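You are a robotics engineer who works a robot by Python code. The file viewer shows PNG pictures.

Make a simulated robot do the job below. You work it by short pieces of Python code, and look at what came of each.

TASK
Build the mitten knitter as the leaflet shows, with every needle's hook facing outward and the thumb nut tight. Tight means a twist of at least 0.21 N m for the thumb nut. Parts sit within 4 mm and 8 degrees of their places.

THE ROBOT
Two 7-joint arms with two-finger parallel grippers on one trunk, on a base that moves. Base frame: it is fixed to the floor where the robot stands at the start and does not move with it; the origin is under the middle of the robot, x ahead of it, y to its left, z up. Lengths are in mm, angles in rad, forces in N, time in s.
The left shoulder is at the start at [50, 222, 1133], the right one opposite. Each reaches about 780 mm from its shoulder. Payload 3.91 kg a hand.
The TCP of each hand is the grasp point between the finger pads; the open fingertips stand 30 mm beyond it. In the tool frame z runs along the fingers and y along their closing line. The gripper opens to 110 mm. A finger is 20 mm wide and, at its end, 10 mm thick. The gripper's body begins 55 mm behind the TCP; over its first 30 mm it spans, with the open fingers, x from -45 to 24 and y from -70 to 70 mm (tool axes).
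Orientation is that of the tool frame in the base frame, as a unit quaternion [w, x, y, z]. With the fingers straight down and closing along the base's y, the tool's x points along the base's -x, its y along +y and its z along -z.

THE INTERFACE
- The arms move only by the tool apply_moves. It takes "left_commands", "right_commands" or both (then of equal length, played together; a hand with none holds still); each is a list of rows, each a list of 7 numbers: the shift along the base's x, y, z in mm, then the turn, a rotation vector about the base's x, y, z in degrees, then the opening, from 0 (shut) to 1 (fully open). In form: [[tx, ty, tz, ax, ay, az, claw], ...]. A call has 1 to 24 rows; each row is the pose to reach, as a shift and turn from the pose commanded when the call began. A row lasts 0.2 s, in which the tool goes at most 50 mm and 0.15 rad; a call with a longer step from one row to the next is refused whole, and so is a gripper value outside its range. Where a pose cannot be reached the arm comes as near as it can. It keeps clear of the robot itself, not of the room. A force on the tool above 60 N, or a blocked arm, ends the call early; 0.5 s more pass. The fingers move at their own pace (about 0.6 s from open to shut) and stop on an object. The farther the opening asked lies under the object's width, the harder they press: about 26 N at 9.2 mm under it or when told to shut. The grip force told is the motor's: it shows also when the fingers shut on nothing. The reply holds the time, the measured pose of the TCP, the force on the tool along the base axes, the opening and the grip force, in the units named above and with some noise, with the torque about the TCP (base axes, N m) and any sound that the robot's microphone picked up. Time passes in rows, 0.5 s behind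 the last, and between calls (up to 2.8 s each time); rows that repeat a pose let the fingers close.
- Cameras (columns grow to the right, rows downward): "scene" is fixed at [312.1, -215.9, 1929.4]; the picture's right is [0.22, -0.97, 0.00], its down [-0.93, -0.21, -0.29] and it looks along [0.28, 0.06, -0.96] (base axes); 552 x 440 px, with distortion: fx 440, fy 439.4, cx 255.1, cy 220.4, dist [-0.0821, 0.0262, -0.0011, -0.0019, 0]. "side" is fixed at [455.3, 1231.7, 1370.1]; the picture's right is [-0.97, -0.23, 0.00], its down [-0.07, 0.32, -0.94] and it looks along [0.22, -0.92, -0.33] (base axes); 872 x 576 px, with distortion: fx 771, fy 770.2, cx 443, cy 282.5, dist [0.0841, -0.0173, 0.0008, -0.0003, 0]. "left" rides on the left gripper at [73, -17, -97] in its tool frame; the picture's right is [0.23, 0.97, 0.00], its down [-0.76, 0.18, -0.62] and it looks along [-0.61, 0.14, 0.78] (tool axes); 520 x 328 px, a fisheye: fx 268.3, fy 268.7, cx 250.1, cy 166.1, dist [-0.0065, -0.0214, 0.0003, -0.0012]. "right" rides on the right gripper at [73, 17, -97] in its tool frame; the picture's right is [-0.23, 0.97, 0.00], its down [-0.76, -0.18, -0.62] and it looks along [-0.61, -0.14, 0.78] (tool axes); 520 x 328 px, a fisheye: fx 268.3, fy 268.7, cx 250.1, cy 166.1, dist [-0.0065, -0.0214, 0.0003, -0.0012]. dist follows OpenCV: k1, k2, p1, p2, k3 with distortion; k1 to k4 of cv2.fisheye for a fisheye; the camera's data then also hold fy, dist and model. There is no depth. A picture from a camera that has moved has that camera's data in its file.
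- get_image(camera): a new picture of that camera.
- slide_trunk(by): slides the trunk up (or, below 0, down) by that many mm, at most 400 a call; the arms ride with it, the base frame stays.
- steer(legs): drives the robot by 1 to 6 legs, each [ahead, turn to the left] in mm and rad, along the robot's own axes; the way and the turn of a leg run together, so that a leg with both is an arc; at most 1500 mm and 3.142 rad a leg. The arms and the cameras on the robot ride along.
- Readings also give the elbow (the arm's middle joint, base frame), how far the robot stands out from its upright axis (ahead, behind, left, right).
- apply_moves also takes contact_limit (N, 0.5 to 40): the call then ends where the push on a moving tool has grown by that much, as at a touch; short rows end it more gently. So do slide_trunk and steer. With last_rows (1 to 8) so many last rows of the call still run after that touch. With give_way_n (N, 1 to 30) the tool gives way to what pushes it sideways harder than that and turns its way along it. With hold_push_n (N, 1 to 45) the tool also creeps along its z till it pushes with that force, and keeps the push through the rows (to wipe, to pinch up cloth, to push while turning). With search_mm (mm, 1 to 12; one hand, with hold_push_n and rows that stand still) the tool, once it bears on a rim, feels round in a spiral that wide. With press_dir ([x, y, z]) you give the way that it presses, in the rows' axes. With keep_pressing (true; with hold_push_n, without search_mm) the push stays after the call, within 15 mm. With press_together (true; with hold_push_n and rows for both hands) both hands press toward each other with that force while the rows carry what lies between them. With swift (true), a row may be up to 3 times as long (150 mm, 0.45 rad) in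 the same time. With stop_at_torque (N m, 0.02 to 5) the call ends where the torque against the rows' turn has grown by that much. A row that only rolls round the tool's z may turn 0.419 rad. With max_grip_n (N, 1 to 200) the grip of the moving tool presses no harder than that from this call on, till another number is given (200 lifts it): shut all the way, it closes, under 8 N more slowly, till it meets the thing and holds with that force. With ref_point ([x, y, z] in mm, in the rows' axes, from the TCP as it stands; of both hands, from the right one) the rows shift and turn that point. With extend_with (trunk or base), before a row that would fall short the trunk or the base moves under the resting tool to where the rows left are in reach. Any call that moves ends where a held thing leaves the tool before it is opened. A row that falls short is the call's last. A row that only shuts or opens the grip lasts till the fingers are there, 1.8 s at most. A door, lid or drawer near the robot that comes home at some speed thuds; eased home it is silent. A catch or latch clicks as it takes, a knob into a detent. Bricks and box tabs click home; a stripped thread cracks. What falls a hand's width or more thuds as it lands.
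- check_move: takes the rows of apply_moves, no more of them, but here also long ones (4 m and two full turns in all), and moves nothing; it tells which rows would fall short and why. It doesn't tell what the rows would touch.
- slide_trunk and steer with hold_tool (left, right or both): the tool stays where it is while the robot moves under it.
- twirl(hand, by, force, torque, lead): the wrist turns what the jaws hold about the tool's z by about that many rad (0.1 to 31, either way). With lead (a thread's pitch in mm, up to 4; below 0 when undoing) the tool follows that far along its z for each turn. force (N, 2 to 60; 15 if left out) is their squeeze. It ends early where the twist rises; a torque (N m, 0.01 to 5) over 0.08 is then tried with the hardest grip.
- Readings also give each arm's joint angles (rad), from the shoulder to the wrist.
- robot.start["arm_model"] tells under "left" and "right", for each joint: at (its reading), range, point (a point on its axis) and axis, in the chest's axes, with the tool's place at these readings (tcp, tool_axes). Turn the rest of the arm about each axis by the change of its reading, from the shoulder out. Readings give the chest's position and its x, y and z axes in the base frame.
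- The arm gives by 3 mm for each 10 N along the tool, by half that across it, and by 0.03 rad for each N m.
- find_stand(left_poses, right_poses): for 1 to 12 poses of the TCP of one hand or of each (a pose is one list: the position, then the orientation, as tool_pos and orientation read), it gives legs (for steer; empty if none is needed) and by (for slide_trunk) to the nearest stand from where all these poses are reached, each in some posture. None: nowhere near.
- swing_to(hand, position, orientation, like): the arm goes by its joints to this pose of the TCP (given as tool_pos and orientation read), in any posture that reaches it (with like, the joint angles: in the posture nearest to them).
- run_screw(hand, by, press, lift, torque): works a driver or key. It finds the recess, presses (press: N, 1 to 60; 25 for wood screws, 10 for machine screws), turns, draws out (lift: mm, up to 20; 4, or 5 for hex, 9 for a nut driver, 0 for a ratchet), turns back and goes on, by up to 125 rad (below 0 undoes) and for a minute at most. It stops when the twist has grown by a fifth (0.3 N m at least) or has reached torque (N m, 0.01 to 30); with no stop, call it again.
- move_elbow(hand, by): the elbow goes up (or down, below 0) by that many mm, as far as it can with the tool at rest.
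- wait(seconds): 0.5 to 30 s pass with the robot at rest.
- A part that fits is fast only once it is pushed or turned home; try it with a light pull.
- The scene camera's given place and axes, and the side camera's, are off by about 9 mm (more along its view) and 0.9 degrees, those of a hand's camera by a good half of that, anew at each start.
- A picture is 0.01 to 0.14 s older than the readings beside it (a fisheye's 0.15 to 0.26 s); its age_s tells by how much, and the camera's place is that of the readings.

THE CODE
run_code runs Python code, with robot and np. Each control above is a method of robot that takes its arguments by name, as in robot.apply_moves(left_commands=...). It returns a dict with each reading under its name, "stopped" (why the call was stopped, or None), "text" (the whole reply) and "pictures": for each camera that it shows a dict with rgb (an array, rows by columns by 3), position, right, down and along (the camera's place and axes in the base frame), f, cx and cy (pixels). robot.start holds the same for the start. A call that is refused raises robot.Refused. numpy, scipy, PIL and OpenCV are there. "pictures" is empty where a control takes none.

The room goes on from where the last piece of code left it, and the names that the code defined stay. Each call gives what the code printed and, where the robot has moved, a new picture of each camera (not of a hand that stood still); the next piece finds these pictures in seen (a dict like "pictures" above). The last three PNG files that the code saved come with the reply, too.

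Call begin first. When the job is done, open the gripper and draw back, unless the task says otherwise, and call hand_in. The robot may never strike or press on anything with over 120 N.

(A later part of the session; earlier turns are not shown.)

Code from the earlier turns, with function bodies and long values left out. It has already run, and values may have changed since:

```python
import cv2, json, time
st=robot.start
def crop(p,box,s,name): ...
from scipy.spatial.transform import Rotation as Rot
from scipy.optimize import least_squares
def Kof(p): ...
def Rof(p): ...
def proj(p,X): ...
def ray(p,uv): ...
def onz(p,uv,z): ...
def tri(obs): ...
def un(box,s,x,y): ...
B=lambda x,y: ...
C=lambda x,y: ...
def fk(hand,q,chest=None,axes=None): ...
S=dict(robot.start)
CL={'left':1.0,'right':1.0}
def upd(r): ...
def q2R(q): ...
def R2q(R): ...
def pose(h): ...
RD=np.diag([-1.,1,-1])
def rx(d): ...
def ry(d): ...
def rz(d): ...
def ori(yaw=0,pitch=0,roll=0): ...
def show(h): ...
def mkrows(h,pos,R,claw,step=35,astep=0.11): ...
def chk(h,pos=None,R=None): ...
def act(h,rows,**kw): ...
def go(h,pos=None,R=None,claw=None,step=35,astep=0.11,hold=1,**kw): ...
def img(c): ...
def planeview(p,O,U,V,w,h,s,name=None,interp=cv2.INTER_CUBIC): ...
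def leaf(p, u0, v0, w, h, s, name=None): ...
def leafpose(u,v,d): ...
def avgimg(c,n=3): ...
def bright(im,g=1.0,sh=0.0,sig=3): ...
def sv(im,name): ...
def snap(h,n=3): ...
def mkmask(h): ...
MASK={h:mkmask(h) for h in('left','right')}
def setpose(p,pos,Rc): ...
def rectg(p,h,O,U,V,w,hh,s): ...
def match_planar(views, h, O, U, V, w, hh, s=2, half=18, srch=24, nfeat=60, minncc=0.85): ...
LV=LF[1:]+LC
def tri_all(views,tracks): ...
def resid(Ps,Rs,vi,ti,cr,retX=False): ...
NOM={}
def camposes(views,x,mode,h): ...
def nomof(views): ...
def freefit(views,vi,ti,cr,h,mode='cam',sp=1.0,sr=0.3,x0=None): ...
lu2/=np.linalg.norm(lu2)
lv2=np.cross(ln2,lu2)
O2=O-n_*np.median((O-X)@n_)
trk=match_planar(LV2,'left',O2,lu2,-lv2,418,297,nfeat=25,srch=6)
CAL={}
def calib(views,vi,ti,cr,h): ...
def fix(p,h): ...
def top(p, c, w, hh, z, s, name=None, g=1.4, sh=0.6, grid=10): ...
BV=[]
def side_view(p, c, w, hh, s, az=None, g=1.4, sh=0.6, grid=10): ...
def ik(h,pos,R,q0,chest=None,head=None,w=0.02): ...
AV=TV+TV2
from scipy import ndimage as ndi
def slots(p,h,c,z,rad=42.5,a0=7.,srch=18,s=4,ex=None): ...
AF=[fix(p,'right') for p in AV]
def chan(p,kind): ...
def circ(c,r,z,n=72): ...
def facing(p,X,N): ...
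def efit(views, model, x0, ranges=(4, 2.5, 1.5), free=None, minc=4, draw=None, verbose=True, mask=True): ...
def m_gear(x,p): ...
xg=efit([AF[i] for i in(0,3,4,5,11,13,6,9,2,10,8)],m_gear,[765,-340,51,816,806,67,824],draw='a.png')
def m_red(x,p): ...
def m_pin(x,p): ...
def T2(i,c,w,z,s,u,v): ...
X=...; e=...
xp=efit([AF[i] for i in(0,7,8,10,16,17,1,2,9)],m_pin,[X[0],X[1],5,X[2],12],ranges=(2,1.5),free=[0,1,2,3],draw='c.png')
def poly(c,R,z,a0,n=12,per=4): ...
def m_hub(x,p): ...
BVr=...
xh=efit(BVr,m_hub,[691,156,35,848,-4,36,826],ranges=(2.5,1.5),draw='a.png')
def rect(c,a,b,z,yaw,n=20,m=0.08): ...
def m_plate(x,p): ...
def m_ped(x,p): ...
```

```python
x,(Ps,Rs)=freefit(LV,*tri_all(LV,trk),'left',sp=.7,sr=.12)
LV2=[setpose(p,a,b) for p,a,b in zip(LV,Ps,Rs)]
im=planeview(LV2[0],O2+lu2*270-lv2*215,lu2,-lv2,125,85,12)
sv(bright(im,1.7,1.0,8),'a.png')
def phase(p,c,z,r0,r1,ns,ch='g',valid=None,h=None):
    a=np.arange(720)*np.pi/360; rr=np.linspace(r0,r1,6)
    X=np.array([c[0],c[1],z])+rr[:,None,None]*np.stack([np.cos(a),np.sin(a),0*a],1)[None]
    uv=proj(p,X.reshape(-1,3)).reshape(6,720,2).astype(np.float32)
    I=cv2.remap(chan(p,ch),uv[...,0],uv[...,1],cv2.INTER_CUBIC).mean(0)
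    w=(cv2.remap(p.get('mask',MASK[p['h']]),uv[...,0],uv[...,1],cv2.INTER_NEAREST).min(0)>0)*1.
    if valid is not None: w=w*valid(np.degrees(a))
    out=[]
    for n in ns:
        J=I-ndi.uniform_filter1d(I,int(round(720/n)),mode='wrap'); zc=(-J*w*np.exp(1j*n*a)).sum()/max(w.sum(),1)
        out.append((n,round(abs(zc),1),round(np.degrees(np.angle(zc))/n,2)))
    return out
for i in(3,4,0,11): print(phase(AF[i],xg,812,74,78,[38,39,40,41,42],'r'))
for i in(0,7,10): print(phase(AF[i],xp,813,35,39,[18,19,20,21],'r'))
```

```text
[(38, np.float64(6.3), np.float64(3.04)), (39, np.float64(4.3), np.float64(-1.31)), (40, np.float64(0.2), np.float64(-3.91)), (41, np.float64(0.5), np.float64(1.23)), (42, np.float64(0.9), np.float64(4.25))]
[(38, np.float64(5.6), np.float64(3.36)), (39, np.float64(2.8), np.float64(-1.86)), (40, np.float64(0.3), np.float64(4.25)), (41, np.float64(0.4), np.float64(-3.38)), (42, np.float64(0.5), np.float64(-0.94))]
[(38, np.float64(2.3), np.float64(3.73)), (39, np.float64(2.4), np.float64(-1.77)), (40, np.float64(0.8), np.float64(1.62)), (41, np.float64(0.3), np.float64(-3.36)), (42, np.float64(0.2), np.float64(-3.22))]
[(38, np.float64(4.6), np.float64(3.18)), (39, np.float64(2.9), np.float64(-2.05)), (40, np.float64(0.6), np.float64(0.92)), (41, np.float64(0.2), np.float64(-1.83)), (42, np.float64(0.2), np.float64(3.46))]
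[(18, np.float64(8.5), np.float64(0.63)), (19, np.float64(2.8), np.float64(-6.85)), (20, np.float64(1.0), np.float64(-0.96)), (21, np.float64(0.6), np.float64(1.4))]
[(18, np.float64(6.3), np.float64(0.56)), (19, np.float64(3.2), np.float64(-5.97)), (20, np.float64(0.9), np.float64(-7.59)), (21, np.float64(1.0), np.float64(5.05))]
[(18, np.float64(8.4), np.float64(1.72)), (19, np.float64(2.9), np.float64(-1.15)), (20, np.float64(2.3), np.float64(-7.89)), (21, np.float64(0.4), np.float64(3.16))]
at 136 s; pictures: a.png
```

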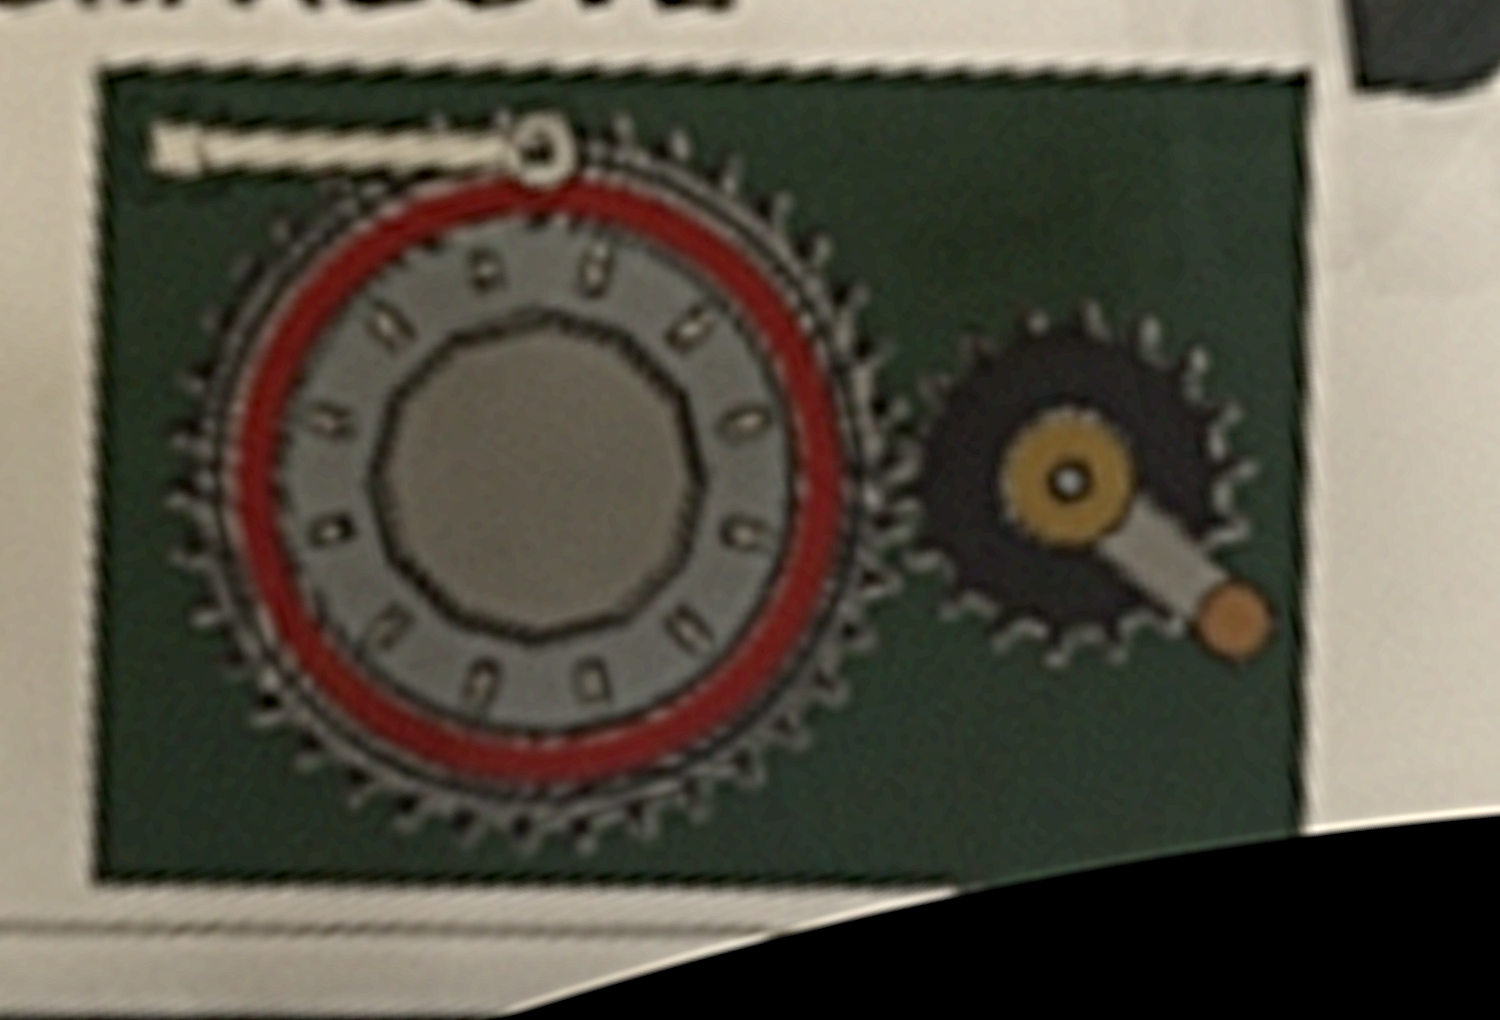

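```python
def W(mm): return float(np.clip(mm/110,0,1))
def fine(h,pos=None,R=None,n=2,**kw):
    for i in range(n):
        p0,R0=pose(h)
        if (pos is None or np.linalg.norm(np.array(pos)-p0)<0.25) and (R is None or Rot.from_matrix(R@R0.T).magnitude()<0.003): break
        r=go(h,pos,R,**kw)
        if r['stopped']: return r
def look(h,n=3,closed=True):
    p=fix(snap(h,n),h)
    if closed: p['mask']=bodymask(h,p['w'])
    return p
def camtool(h):
    c,Rc=NOM[h]; x=CAL[h]['tool']; xc=CAL[h]['cam']; x=(x*2+xc)/3
    p=dict(robot.start['pictures'][h]); return setpose(p,c+x[:3]@Rc,Rot.from_rotvec(x[3:6]/57.3).as_matrix()@Rc)
def bodymask(h,w):
    m=np.full((328,520),255,np.uint8); ct=camtool(h)
    pl=[(0,215),(106,200),(230,222),(358,236),(445,240),(470,328),(0,328)] if h=='left' else [(45,265),(62,222),(138,220),(260,200),(385,178),(455,168),(520,300),(520,328),(30,328)]
    cv2.fillPoly(m,[np.array(pl,np.int32)],0)
    for s in(1,-1):
        for z0,z1,t0,t1 in((31,0,11,16),(0,-56,22,26)):
            pts=[(x,s*(w/2+t),z) for x in(-11,11) for z,tt in((z0,t0),(z1,t1)) for t in(-1,tt)]
            cv2.fillConvexPoly(m,cv2.convexHull(proj(ct,pts).round().astype(np.int32)),0)
    yy,xx=np.mgrid[:328,:520]; m[np.hypot(xx-250,yy-166)>255]=0; m[:2]=0
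    return m
print(chk('right',(766.6,-271.5,846),ori(0)))
go('right',(740,-250,980),ori(0),claw=W(16)); fine('right',(766.6,-271.5,880),ori(0)); show('right')
p=look('right'); im=p['rgb'].copy(); im[cv2.morphologyEx(p['mask'],cv2.MORPH_GRADIENT,np.ones((2,2),np.uint8))>0]=(255,0,0); crop(im,(0,0,520,328),2.5,'a.png')
x=efit([p],m_gear,xg,free=[0,1],draw='b.png')
```

```text
every row is in reach
right t 139.6 p [ 767.  -272.5  880.5] ypr [ 0.46 -0.12 -0.11] F [0.2, 0.4, 0.0] T [0.01, 0.01, 0.01] w 16.3 g 0.1 stop None
   q [1.611, 0.553, -1.911, 0.99, 1.777, -1.328, 0.396] elb [500.8, -363.0, 1137.8] base [190.7, -0.3, -0.005] chest [189.8, -0.2, 1132.5]
fit [ 766.12 -340.78   50.65  814.47  806.25   66.78  822.74] n 70 med 0.29
at 140 s; pictures: scene, right, side, a.png, b.png
```

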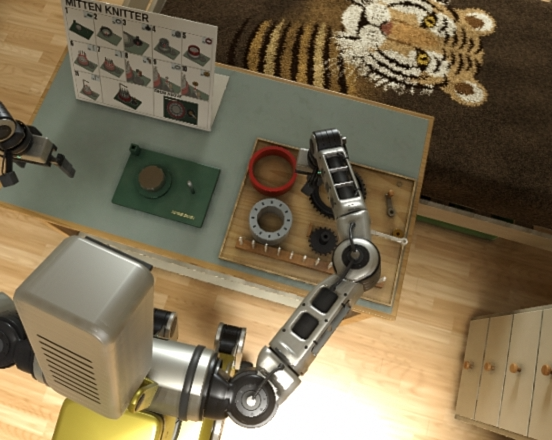

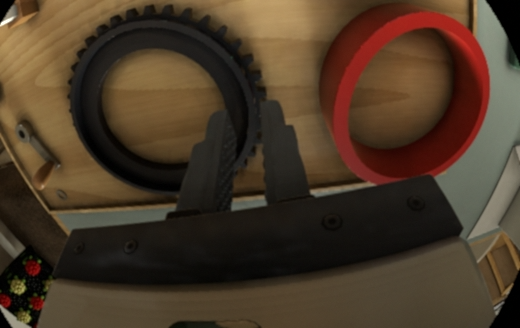

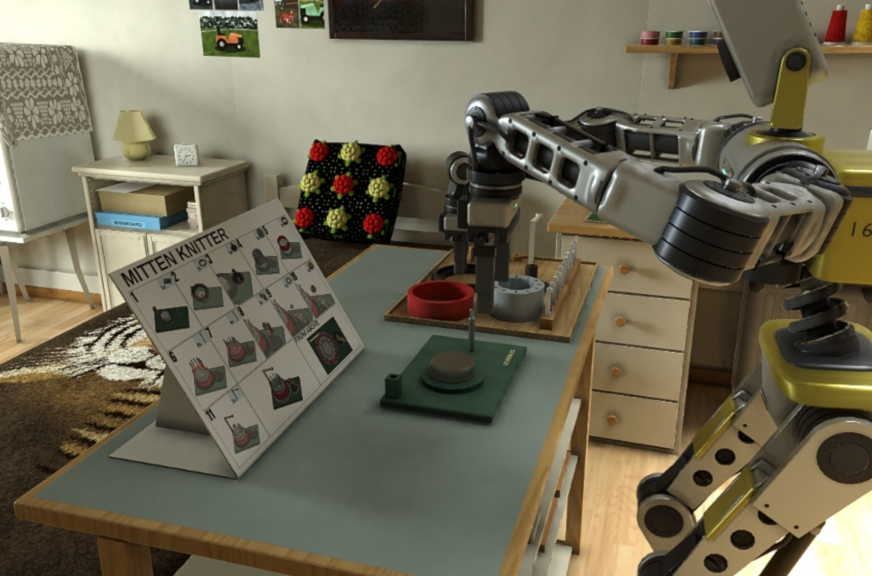

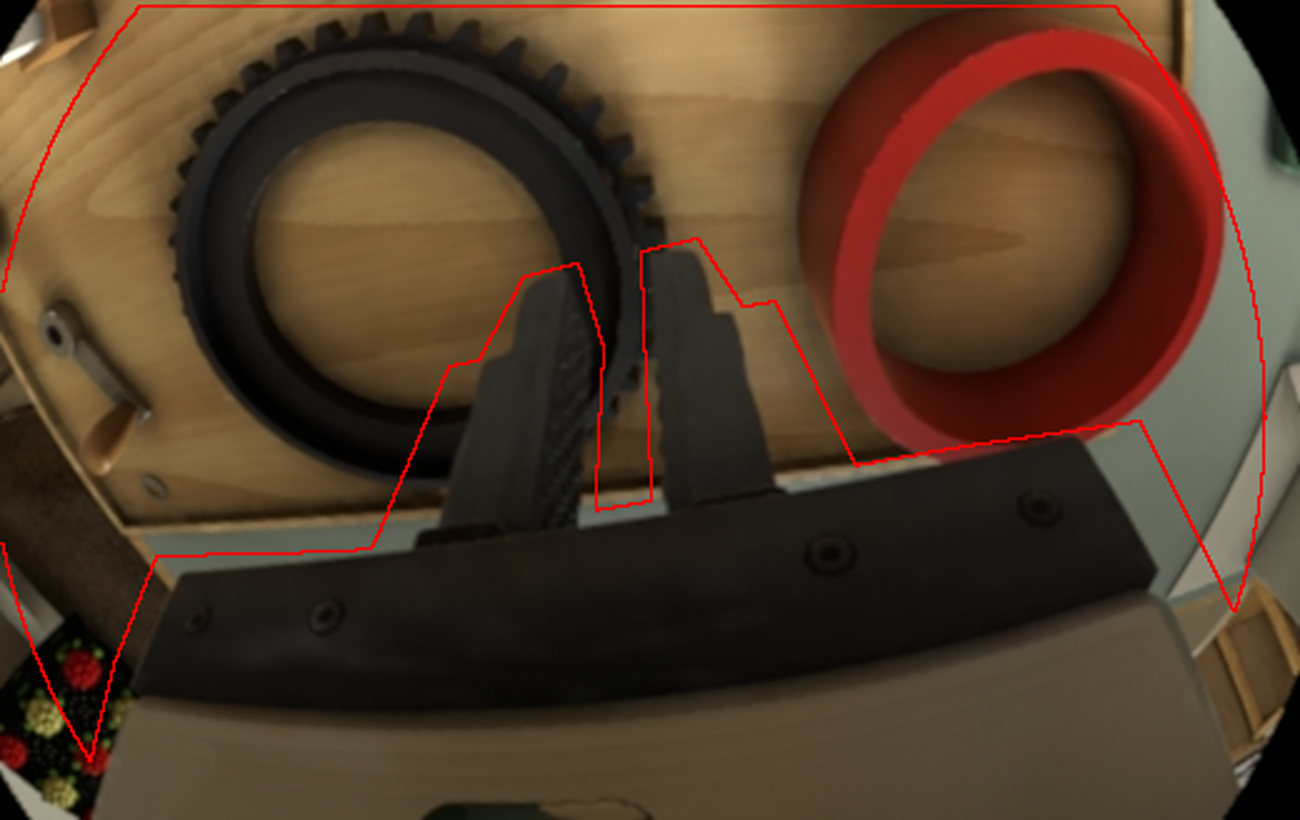

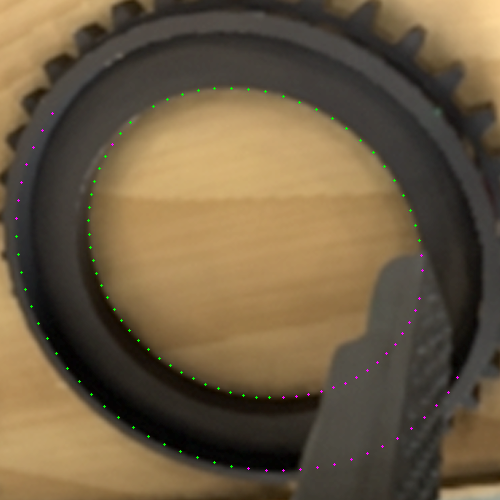

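```python
def rel(h,d=(0,0,0),rv=(0,0,0),claw=None,n=None,hold=1,step=20,**kw):
    c=CL[h] if claw is None else claw; d=np.array(d,float); rv=np.array(rv,float)
    n=n or int(max(1,np.ceil(np.linalg.norm(d)/step),np.ceil(np.linalg.norm(rv)/6)))
    rows=[list(d*(i+1)/n)+list(rv*(i+1)/n)+[c] for i in range(n)]; rows+=[rows[-1]]*hold
    r=act(h,rows,**kw)
    if r['stopped']: print('STOP:',r['stopped'])
    return r
def meanF(h,t=1.0):
    r=upd(robot.wait(seconds=t)); return np.array(r[h+'_mean force'])
fine('right',(766.3,-271.6,856),ori(0)); show('right')
F0=meanF('right'); print(F0)
r=rel('right',(0,0,-15),n=15,contact_limit=3); show('right'); print(r['text'][-300:]); print(meanF('right'))
```

```text
right t 141.6 p [ 766.4 -273.5  856. ] ypr [ 0.   -0.    0.34] F [-0.3, 0.6, 0.3] T [-0.04, -0.01, 0.0] w 16.3 g 0.1 stop None
   q [1.592, 0.546, -1.958, 0.976, 1.812, -1.269, 0.387] elb [502.2, -356.6, 1125.1] base [190.7, -0.3, -0.005] chest [189.1, -0.4, 1127.1]
[-0.01  0.15  0.06]
STOP: stopped in row 13 (right hand): the force on the tool changed by as much as was asked; the commanded pose now lies on the row's line, as far along as the tool got
right t 145.7 p [ 766.  -273.2  845.4] ypr [ 0.   -0.    0.34] F [-1.7, 0.2, -0.4] T [-0.02, 0.06, 0.02] w 16.3 g 0.1 stop stopped in row 13 (right hand): the force on the tool changed by as much as was asked; the commanded pose now lies on the row's line, as far along as the tool got
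   q [1.571, 0.539, -1.955, 0.963, 1.803, -1.255, 0.384] elb [502.5, -362.9, 1120.4] base [190.7, -0.3, -0.005] chest [189.0, -0.3, 1127.0]
[622.0, 293.0, 549.0, 427.0]
chest position: [189.0, -0.3, 1127.0]
chest axes: [[1.0, -0.0019, 0.0], [0.0019, 1.0, 0.0], [0.0, 0.0, 1.0]]
stopped in row 13 (right hand): the force on the tool changed by as much as was asked; the commanded pose now lies on the row's line, as far along as the tool got
[ 0.24  0.22 -0.09]
at 147 s; pictures: scene, right, side
```

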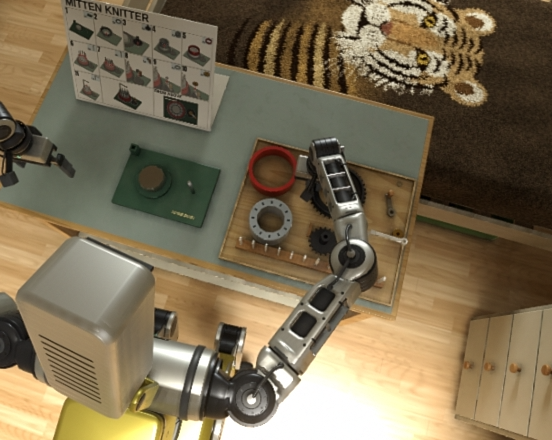

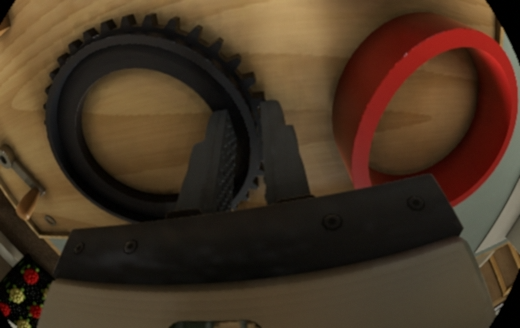

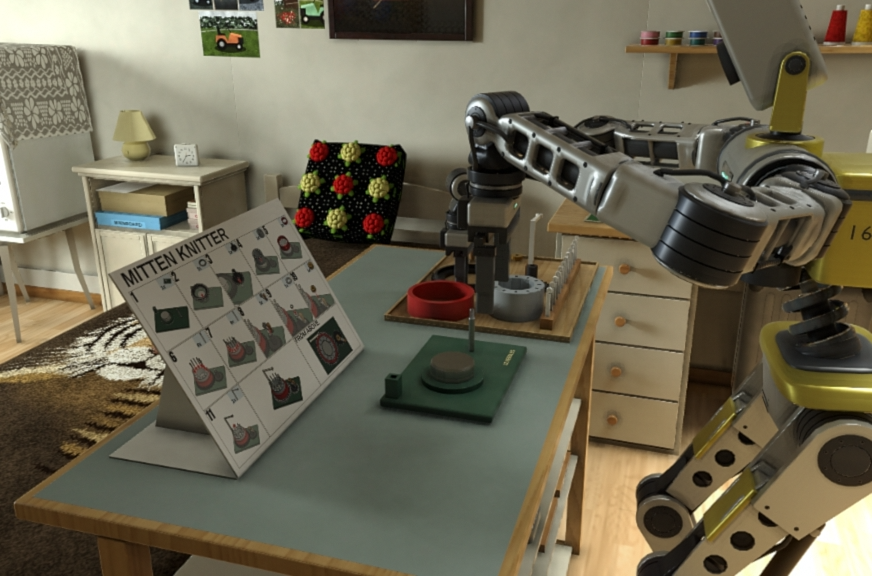

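```python
def intool(p,X):
    # world point (as seen with p's pose) -> tool frame through the rigid camera mount
    ct=camtool(p['h']); return ct['position']+((np.array(X)-p['position'])@Rof(p).T)@Rof(ct)
def toolw(p):
    ct=camtool(p['h']); R=Rof(p).T@Rof(ct); return p['position']-R@ct['position'],R
p=look('right'); x=efit([p],m_gear,xg,free=[0,1]); print(intool(p,[x[0],x[1],815]),toolw(p)[0],pose('right')[0])
g0=p
r=rel('right',(0,0.8,0.3),n=1); show('right')
r=rel('right',claw=0,n=1,hold=4); show('right'); print(meanF('right'))
p=look('right'); x=efit([p],m_gear,xg,free=[0,1],draw='b.png'); print(intool(p,[x[0],x[1],815]),toolw(p)[0],pose('right')[0]); g1=p; xg1=x
```

```text
fit [ 765.52 -340.04   50.65  814.47  806.25   66.78  822.74] n 62 med 0.29
[ -1.09 -67.75  30.68] [ 764.32 -272.51  846.18] [ 764.6 -272.9  846.6]
right t 147.6 p [ 764.6 -272.9  846.6] ypr [ 0.   -0.    0.34] F [-0.4, 0.4, 0.3] T [0.0, -0.02, -0.02] w 16.3 g 0.0 stop None
   q [1.573, 0.545, -1.955, 0.972, 1.803, -1.255, 0.387] elb [504.6, -361.7, 1121.1] base [190.7, -0.3, -0.005] chest [189.1, -0.3, 1127.1]
right t 149.0 p [ 764.8 -271.8  845.7] ypr [ 0.   -0.    0.34] F [-0.2, -0.2, 0.2] T [-0.05, -0.05, 0.03] w 4.1 g 25.7 stop None
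   q [1.573, 0.543, -1.957, 0.974, 1.801, -1.255, 0.389] elb [504.6, -361.7, 1121.1] base [190.7, -0.3, -0.005] chest [189.1, -0.3, 1127.1]
[ 0.15 -0.16  0.64]
fit [ 762.29 -341.16   50.65  814.47  806.25   66.78  822.74] n 67 med 0.37
[  2.82 -69.08  30.16] [ 764.99 -272.27  845.62] [ 764.8 -271.8  845.7]
at 151 s; pictures: scene, right, side, b.png
```

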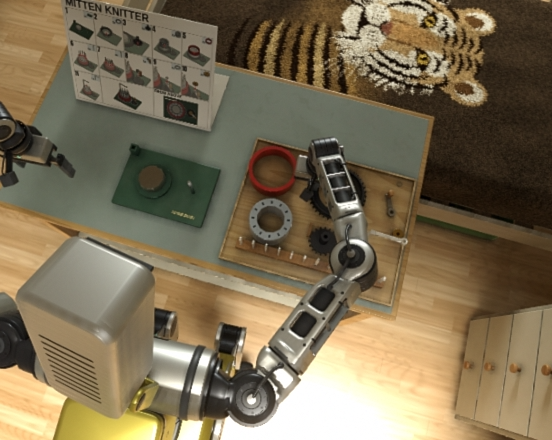

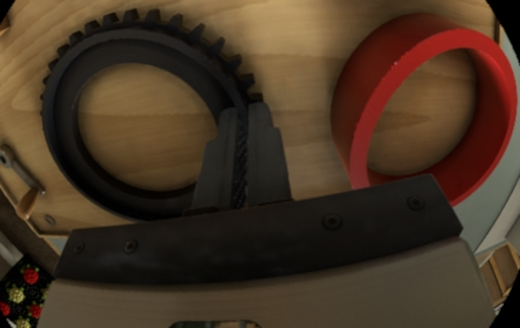

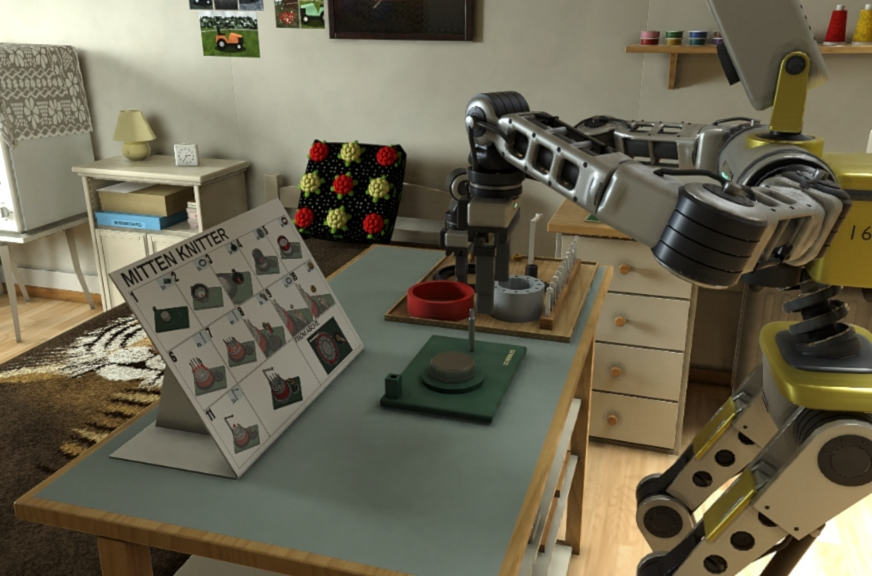

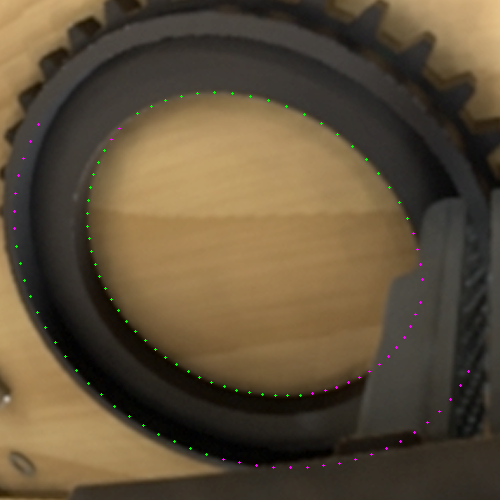

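```python
r=rel('right',(0,0,15),n=6); show('right'); print(meanF('right',2))
def intoolview(p):
    ct=camtool(p['h']); Fl=RD # frame: tool frame flipped so z is up (x=-xt, y=yt, z=-zt), origin TCP
    return setpose(p,Fl@ct['position'],Rof(ct)@Fl.T)
def xf(x,X): return (X@Rot.from_rotvec(np.r_[x[3:5],0]/57.3).as_matrix().T)+x[:3]
def xn(x,N): return N@Rot.from_rotvec(np.r_[x[3:5],0]/57.3).as_matrix().T
def posed(x,p,r,z,pol,ch,cond,n=72):
    X,N=circ((0,0),r,z,n); X=xf(x,X); N=xn(x,N); return (X,N,pol,ch,cond(facing(p,X,N)))
def m_gearP(x,p):
    return [posed(x,p,50.65,8.5,-1,'r',lambda f:f>0.05),posed(x,p,50.65,0.25,-1,'r',lambda f:f<-0.05),posed(x,p,66.8,16.7,1,'g',lambda f:f<-0.2)]
print(efit([intoolview(g1)],m_gearP,[-2.8,-69,-39,0,0]))
p=look('right'); x=efit([intoolview(p)],m_gearP,[-2.8,-69,-39,0,0],ranges=(6,4,2.5,1.5),draw='b.png')
```

```text
right t 152.1 p [ 764.9 -272.   860.9] ypr [-0.11  0.11  0.34] F [-0.3, -0.1, -2.3] T [0.12, 0.02, -0.03] w 4.0 g 26.3 stop None
   q [1.6, 0.553, -1.946, 0.993, 1.798, -1.281, 0.401] elb [500.1, -365.3, 1131.1] base [190.7, -0.3, -0.005] chest [189.2, -0.4, 1127.1]
[-0.01  0.02 -1.53]
fit [ -2.8  -69.09 -39.17  -0.18  -0.17] n 69 med 0.22
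[ -2.8  -69.09 -39.17  -0.18  -0.17]
fit [ -4.74 -68.44 -37.64  -0.59   2.07] n 55 med 0.3
at 155 s; pictures: scene, right, side, b.png
```

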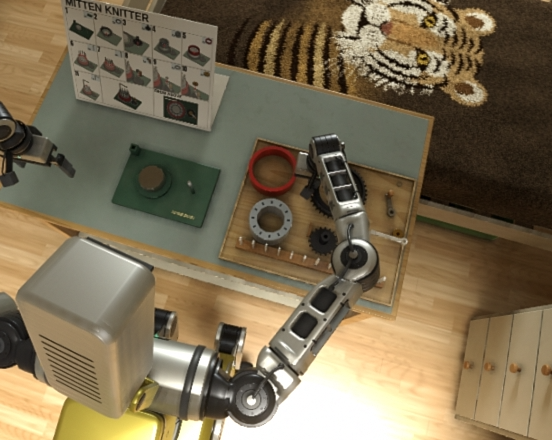

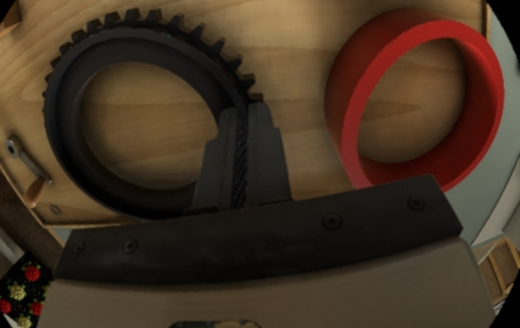

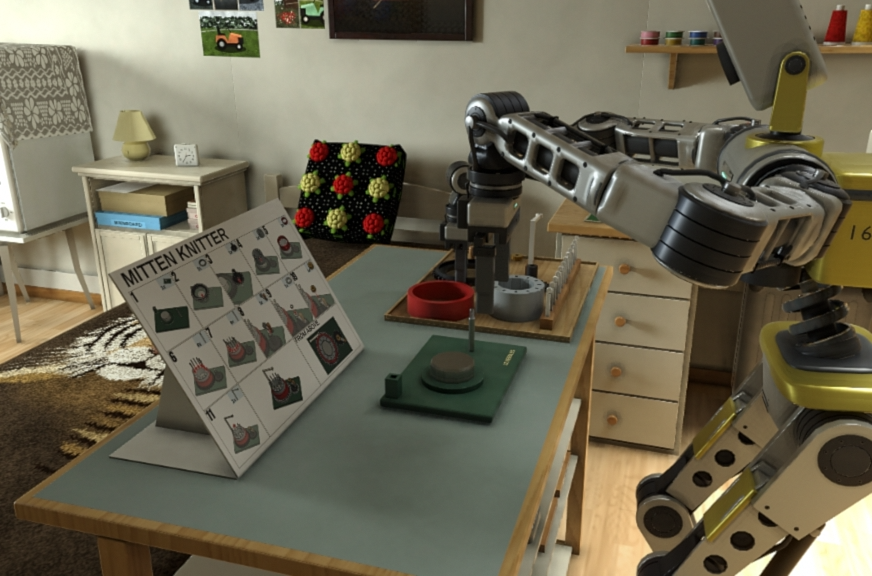

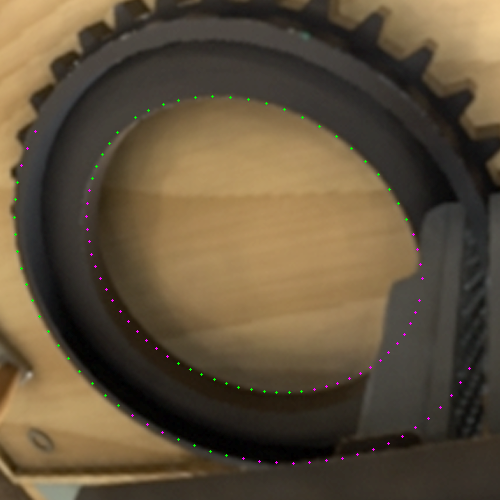

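```python
g2=p; upd(robot.wait(seconds=5)); g3=look('right')
rel('right',(0,0,50),step=6); g4=look('right'); show('right')
def ov(a,b,box,s=3,g=2.5):
    A=bright(cv2.cvtColor(a['rgb'],cv2.COLOR_RGB2GRAY),g); B_=bright(cv2.cvtColor(b['rgb'],cv2.COLOR_RGB2GRAY),g)
    x0,y0,x1,y1=box; return cv2.resize(np.dstack([A,B_,B_])[y0:y1,x0:x1],None,fx=s,fy=s,interpolation=cv2.INTER_CUBIC)
sv(np.hstack([ov(g1,g2,(30,0,280,230),2),ov(g2,g3,(30,0,280,230),2),ov(g3,g4,(30,0,280,230),2)]),'a.png')
x=efit([intoolview(g4)],m_gearP,[-2.8,-69,-39,0,0],ranges=(6,4,2.5,1.5),draw='b.png')
```

```text
right t 162.7 p [ 764.5 -273.2  909.5] ypr [-0.11  0.11  0.34] F [0.4, 0.5, -1.7] T [0.1, 0.0, -0.01] w 4.1 g 26.1 stop None
   q [1.684, 0.581, -1.909, 1.038, 1.799, -1.379, 0.417] elb [495.6, -370.0, 1149.5] base [190.7, -0.3, -0.005] chest [189.2, -0.4, 1127.1]
fit [ -4.23 -68.71 -38.31  -0.88   1.34] n 45 med 0.19
at 163 s; pictures: scene, right, side, a.png, b.png
```

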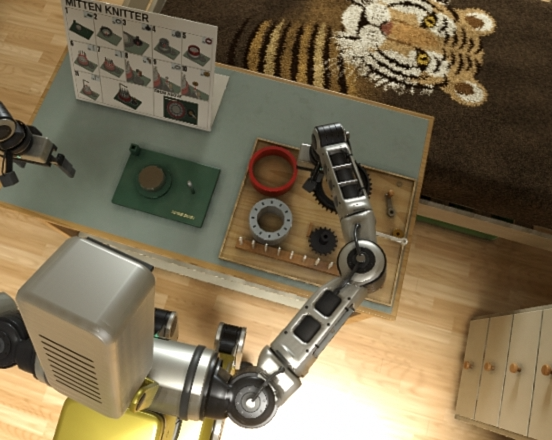

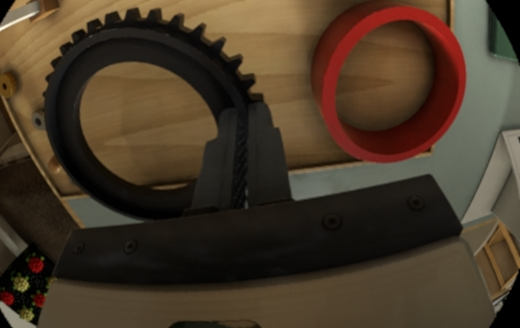

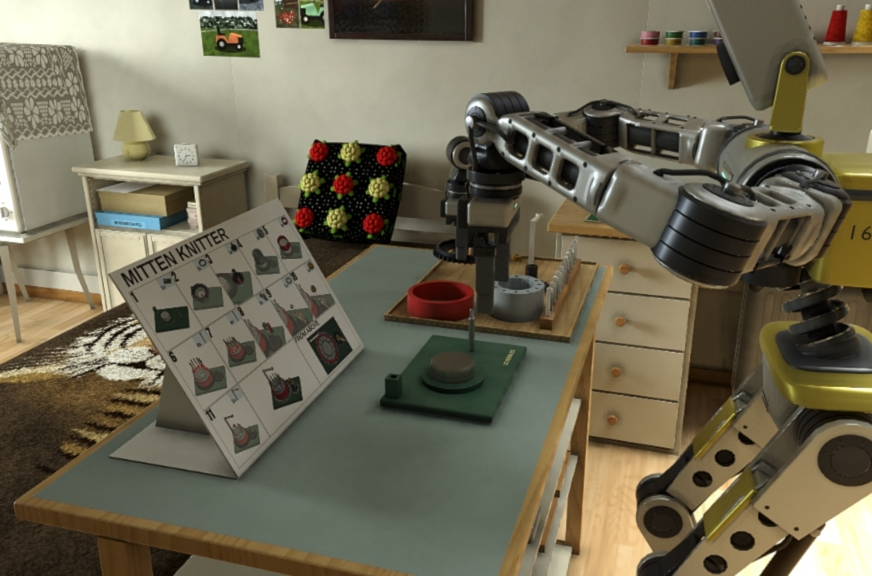

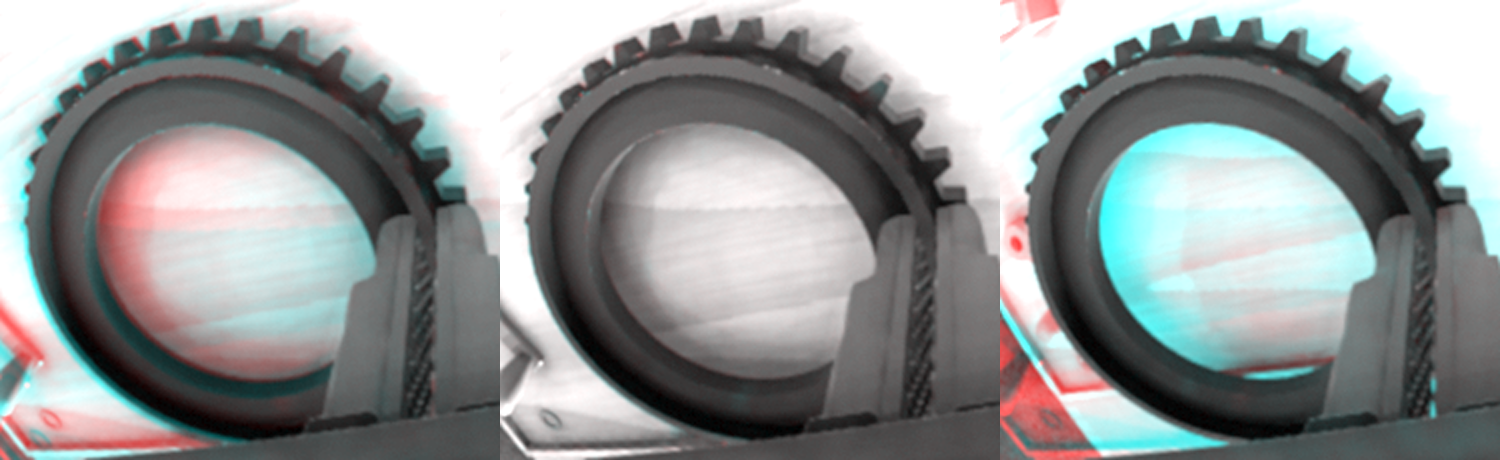

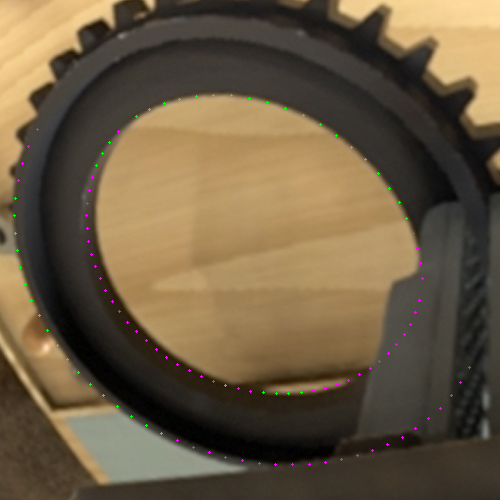

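```python
go('right',(764,-265,955),None,step=8)
YG=118.
cg=np.array([-3.5,-69,0])
HUB=np.array([690.8,155.6])
Tg=np.r_[HUB,955]-rz(YG)@cg; print(Tg)
print(chk('right',(700,-120,955),ori(60)))
go('right',(700,-120,955),ori(60),step=12,astep=0.06); show('right')
print(chk('right',Tg,ori(YG)))
g5=look('right')
def m_gearP2(x,p):
    return [posed(x,p,x[5],8.5,-1,'gr',lambda f:f>0.05),posed(x,p,x[5],x[6],-1,'gr',lambda f:f<-0.05),posed(x,p,66.8,16.7,1,'g',lambda f:f<-0.2)]
x=efit([intoolview(g4),intoolview(g5)],m_gearP2,[-2.8,-69,-39.5,1,0,50.65,-2],ranges=(5,4,2.5,1.5),free=[0,1,2,3,4,6],draw='b.png')
```

```text
[628.23 126.3  955.  ]
every row is in reach
right t 168.4 p [ 701.2 -120.3  955.1] ypr [60.1  -0.35  0.07] F [0.1, -0.6, -1.5] T [0.05, 0.09, 0.03] w 4.1 g 26.0 stop None
   q [1.772, 0.443, -1.826, 1.391, 1.78, -1.445, -0.14] elb [510.3, -334.1, 1178.9] base [190.7, -0.3, -0.005] chest [189.6, -0.3, 1127.4]
every row is in reach
fit [ -3.12 -68.57 -40.46   0.91  -0.34  50.65  -0.05] n 138 med 0.18
at 169 s; pictures: scene, right, side, b.png
```

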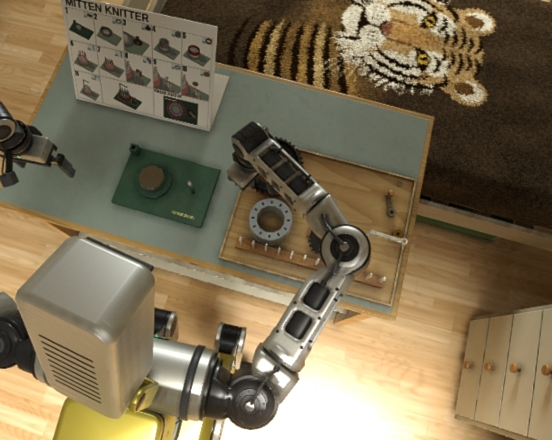

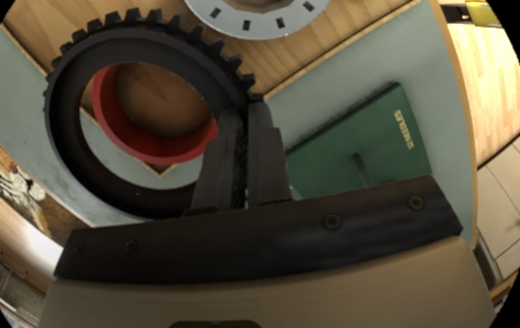

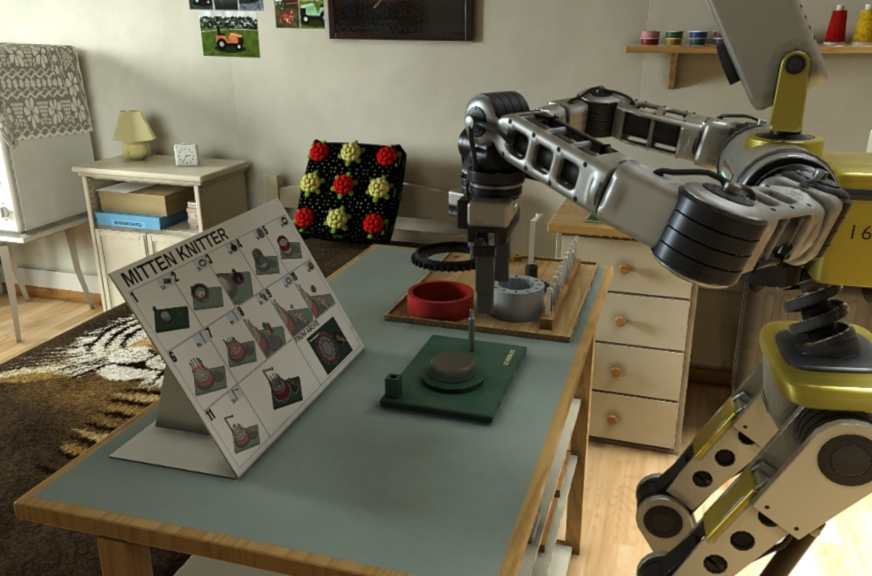

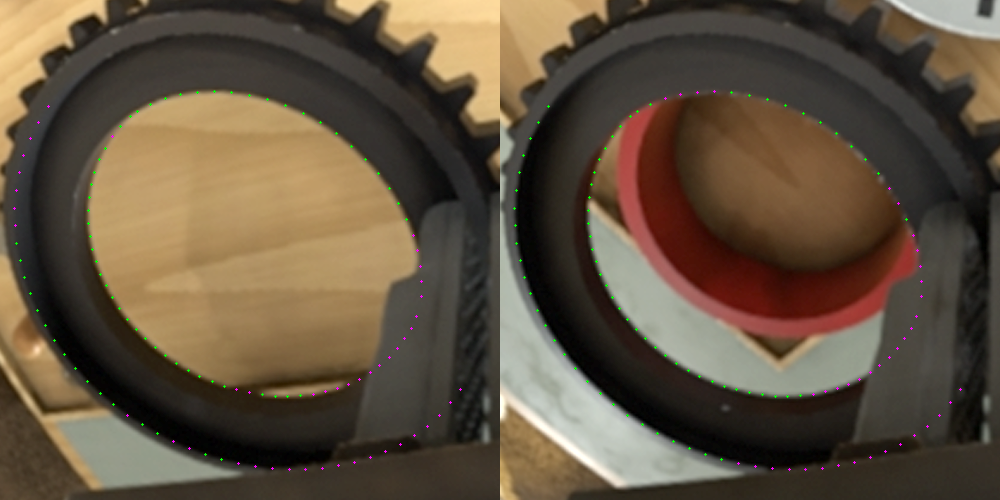

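```python
cg=np.array([-3.1,-68.6,-40.5]); YG=120.
RG=ori(YG,0,0)
Tg=np.r_[HUB,0]-rz(YG)@cg
go('right',Tg+[0,0,915],RG,step=12,astep=0.06); show('right')
fine('right',Tg+[0,0,860],RG,step=10); show('right')
g6=look('right')
def m_hub2(x,p):
    X,N=poly(x,33.67,849.8,x[2]); return [(X,N,-1,'r',facing(p,X,N)<0.1)]
crop(bright(g6['rgb'],1.6),(0,0,520,260),3,'a.png')
xq=efit([intoolview(g6)],m_gearP2,[-3.1,-68.6,-40.5,1,0,50.65,0],ranges=(2.5,1.5),free=[0,1,2,3,4],draw='b.png')
```

```text
right t 173.8 p [629.6 125.8 956.6] ypr [119.84  -0.04  -0.16] F [0.0, 0.0, -0.7] T [-0.06, 0.15, 0.01] w 4.1 g 26.8 stop None
   q [1.717, -0.206, -1.714, 1.077, 1.775, -1.487, -0.831] elb [525.5, -141.7, 1164.8] base [190.7, -0.3, -0.005] chest [188.5, 0.1, 1126.0]
right t 175.9 p [629.9 123.1 901. ] ypr [119.84   0.13  -0.45] F [-0.2, -0.3, -1.6] T [-0.05, 0.1, -0.01] w 4.1 g 26.2 stop None
   q [1.628, -0.202, -1.785, 1.091, 1.724, -1.389, -0.822] elb [522.9, -143.4, 1138.2] base [190.7, -0.3, -0.005] chest [189.0, 0.6, 1124.9]
fit [ -3.02 -67.87 -39.93   1.14   0.18  50.65   0.  ] n 66 med 0.15
at 176 s; pictures: scene, right, side, a.png, b.png
```

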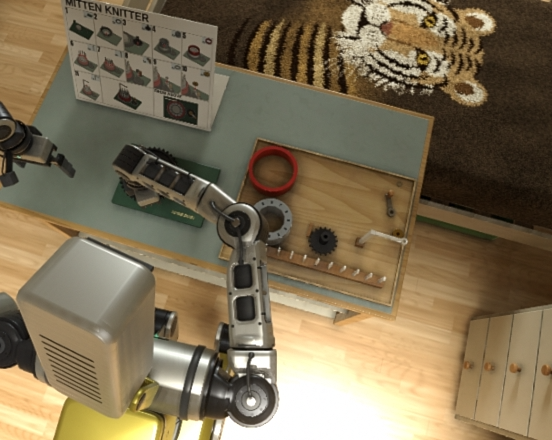

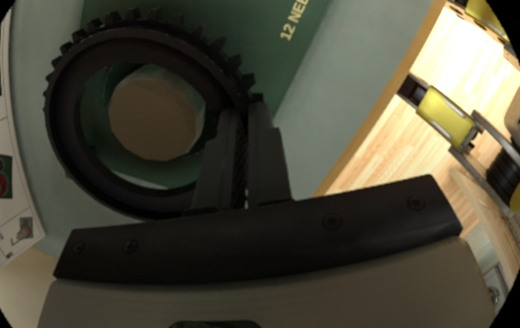

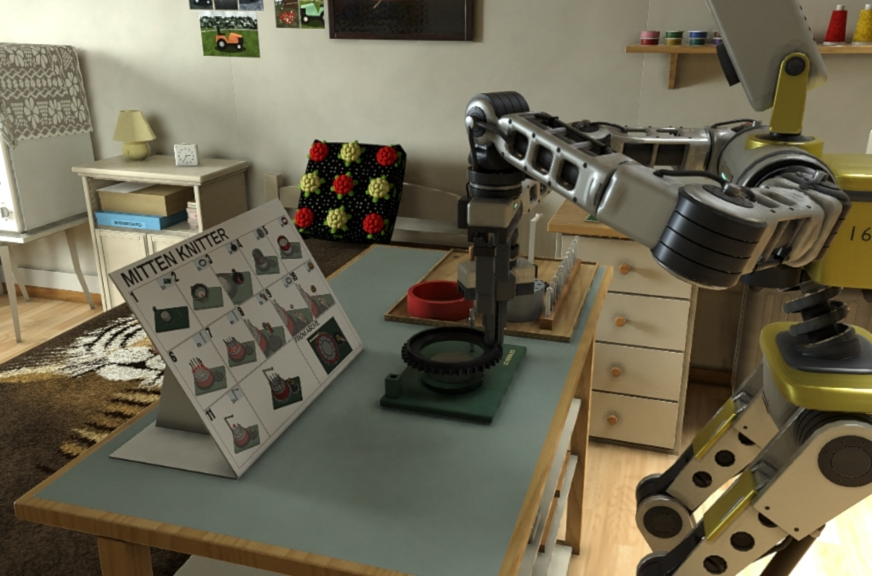

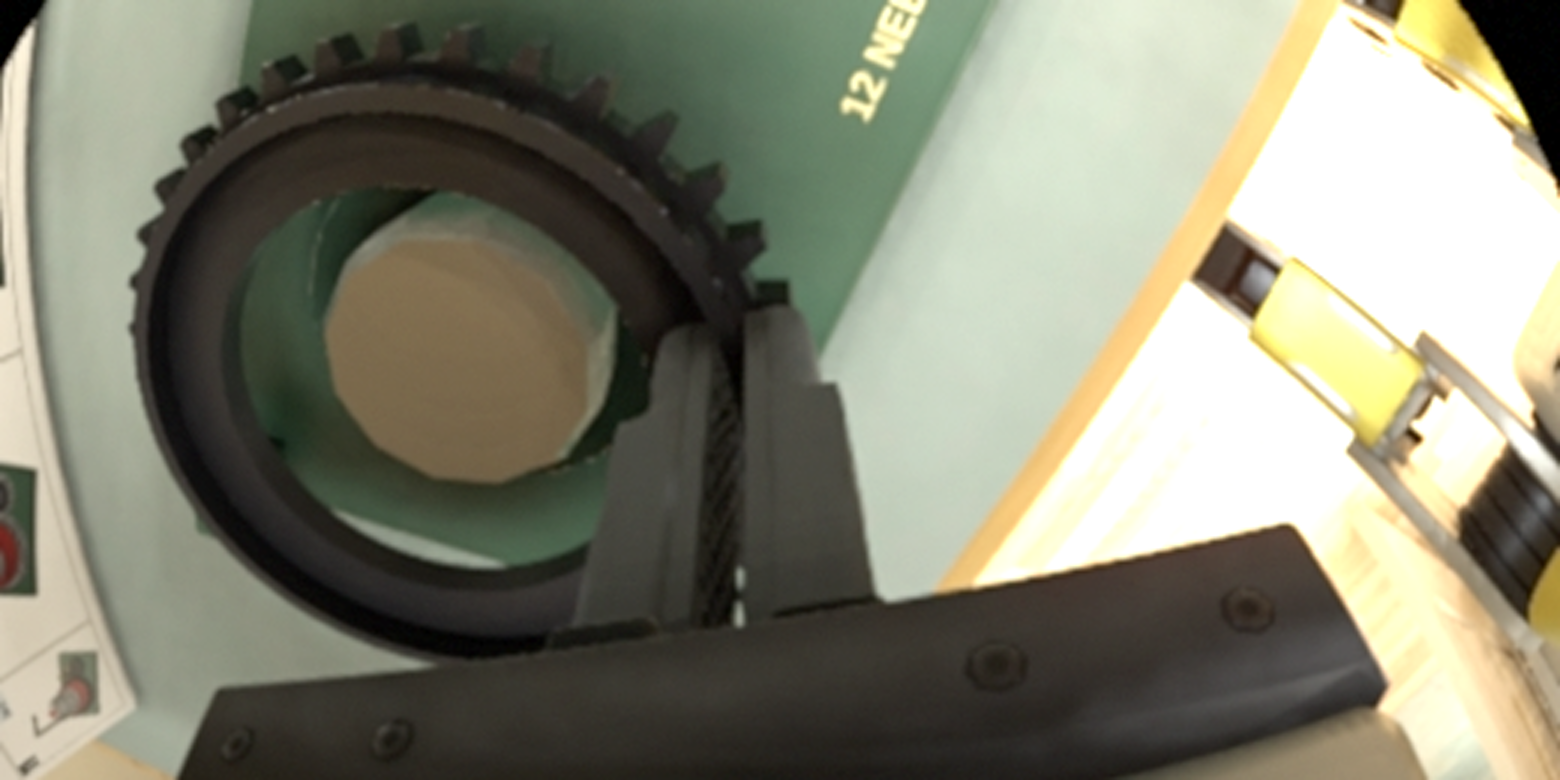

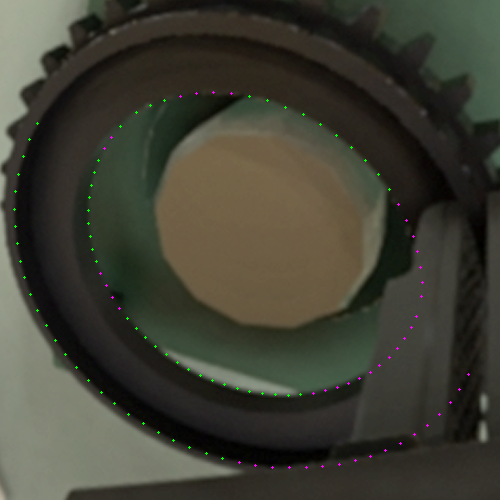

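```python
def m_hub3(x,p):
    X,N=poly(x,x[3],x[4],x[2]); return [(X,N,-1,'rb',facing(p,X,N)<-0.1),(X,N,0,'r',facing(p,X,N)>0.1)]
def m_hubf(x,p): return m_hub3(x,p)[:1]
print(efit([g6],m_hub3,[690.8,155.6,-4.3,33.67,849.8],ranges=(3,2,1.5),free=[0,1,2,3],draw='a.png'))
cum=np.zeros(3); base=None
for d in [(0,0,0),(1,0,0),(1,0,0),(1,0,0),(-1,0,0),(-1,0,0),(-1,0,0),(0,1,0),(0,1,0),(0,1,0),(0,-1,0),(0,-1,0),(0,-1,0),(0,0,-2),(0,0,-2),(0,0,2),(0,0,2)]:
    rel('right',d,n=1); cum+=d; p=look('right',2)
    x=efit([p],m_hubf,[690.8,155.6,-4.3,33.67,849.8],ranges=(2.5,1.5),free=[0,1],verbose=False)
    tw=toolw(p)[0]; vis=tw-np.r_[x[:2]-HUB,0]
    cur=np.r_[pose('right')[0],p['raw'][0],vis[:2]]
    if base is None: base=cur; print(base)
    print(cum,cur-base,S['chest position'])
```

```text
fit [690.46 154.09  -3.12  33.1  849.8 ] n 28 med 0.21
[690.46 154.09  -3.12  33.1  849.8 ]
[630.1  123.1  900.9  651.2   50.   997.2  630.8  124.67]
[0. 0. 0.] [0. 0. 0. 0. 0. 0. 0. 0.] [189.1, 0.6, 1124.9]
[1. 0. 0.] [ 0.4   0.1   1.5   1.2  -0.4   1.4   0.29 -0.61] [189.1, 0.6, 1124.9]
[2. 0. 0.] [ 1.9  -0.6   2.1   3.3  -0.4   1.2   0.81 -0.8 ] [189.1, 0.6, 1124.9]
[3. 0. 0.] [ 2.4   1.3   0.6   3.2   1.    2.2   2.06 -0.59] [189.1, 0.6, 1124.9]
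[2. 0. 0.] [ 2.6   0.5  -0.2   1.7  -0.1   0.9   1.49 -0.52] [189.1, 0.6, 1124.9]
[1. 0. 0.] [ 1.9  -0.1   0.    2.5   1.6   1.1   1.41  0.63] [189.1, 0.6, 1124.9]
[0. 0. 0.] [ 0.    0.5   0.3   0.5  -0.4   1.6  -0.62 -0.35] [189.1, 0.6, 1124.9]
[0. 1. 0.] [-0.9   1.4   1.1  -0.3   2.    2.5  -0.99  0.23] [189.1, 0.6, 1124.9]
[0. 2. 0.] [ 0.3   2.6   0.1   0.4   1.9   0.7  -0.02  1.9 ] [189.1, 0.6, 1124.9]
[0. 3. 0.] [-0.2   3.2   0.6   0.4   3.7   2.   -1.06  2.19] [189.1, 0.6, 1124.9]
[0. 2. 0.] [-0.4   1.9   1.3  -0.7   2.2   2.   -0.61  1.11] [189.1, 0.6, 1124.9]
[0. 1. 0.] [-0.6   1.8   0.6  -0.3   2.6   1.2  -0.6   1.42] [189.1, 0.6, 1124.9]
[0. 0. 0.] [-0.2   0.8   1.5   1.2   0.4   2.3  -0.5  -0.49] [189.1, 0.6, 1124.9]
[ 0.  0. -2.] [-1.2   2.1  -0.6  -0.3   0.7  -0.6  -0.53 -0.31] [189.1, 0.6, 1124.9]
[ 0.  0. -4.] [-0.6   1.3  -3.2   0.4   0.8  -1.1  -0.86 -0.64] [189.1, 0.6, 1124.9]
[ 0.  0. -2.] [ 0.2   0.6  -1.2   0.    0.4  -2.   -0.79  0.5 ] [189.1, 0.6, 1124.9]
[0. 0. 0.] [0.7  0.3  0.2  1.3  1.3  1.1  0.16 0.36] [189.1, 0.6, 1124.9]
at 195 s; pictures: scene, side, a.png
```

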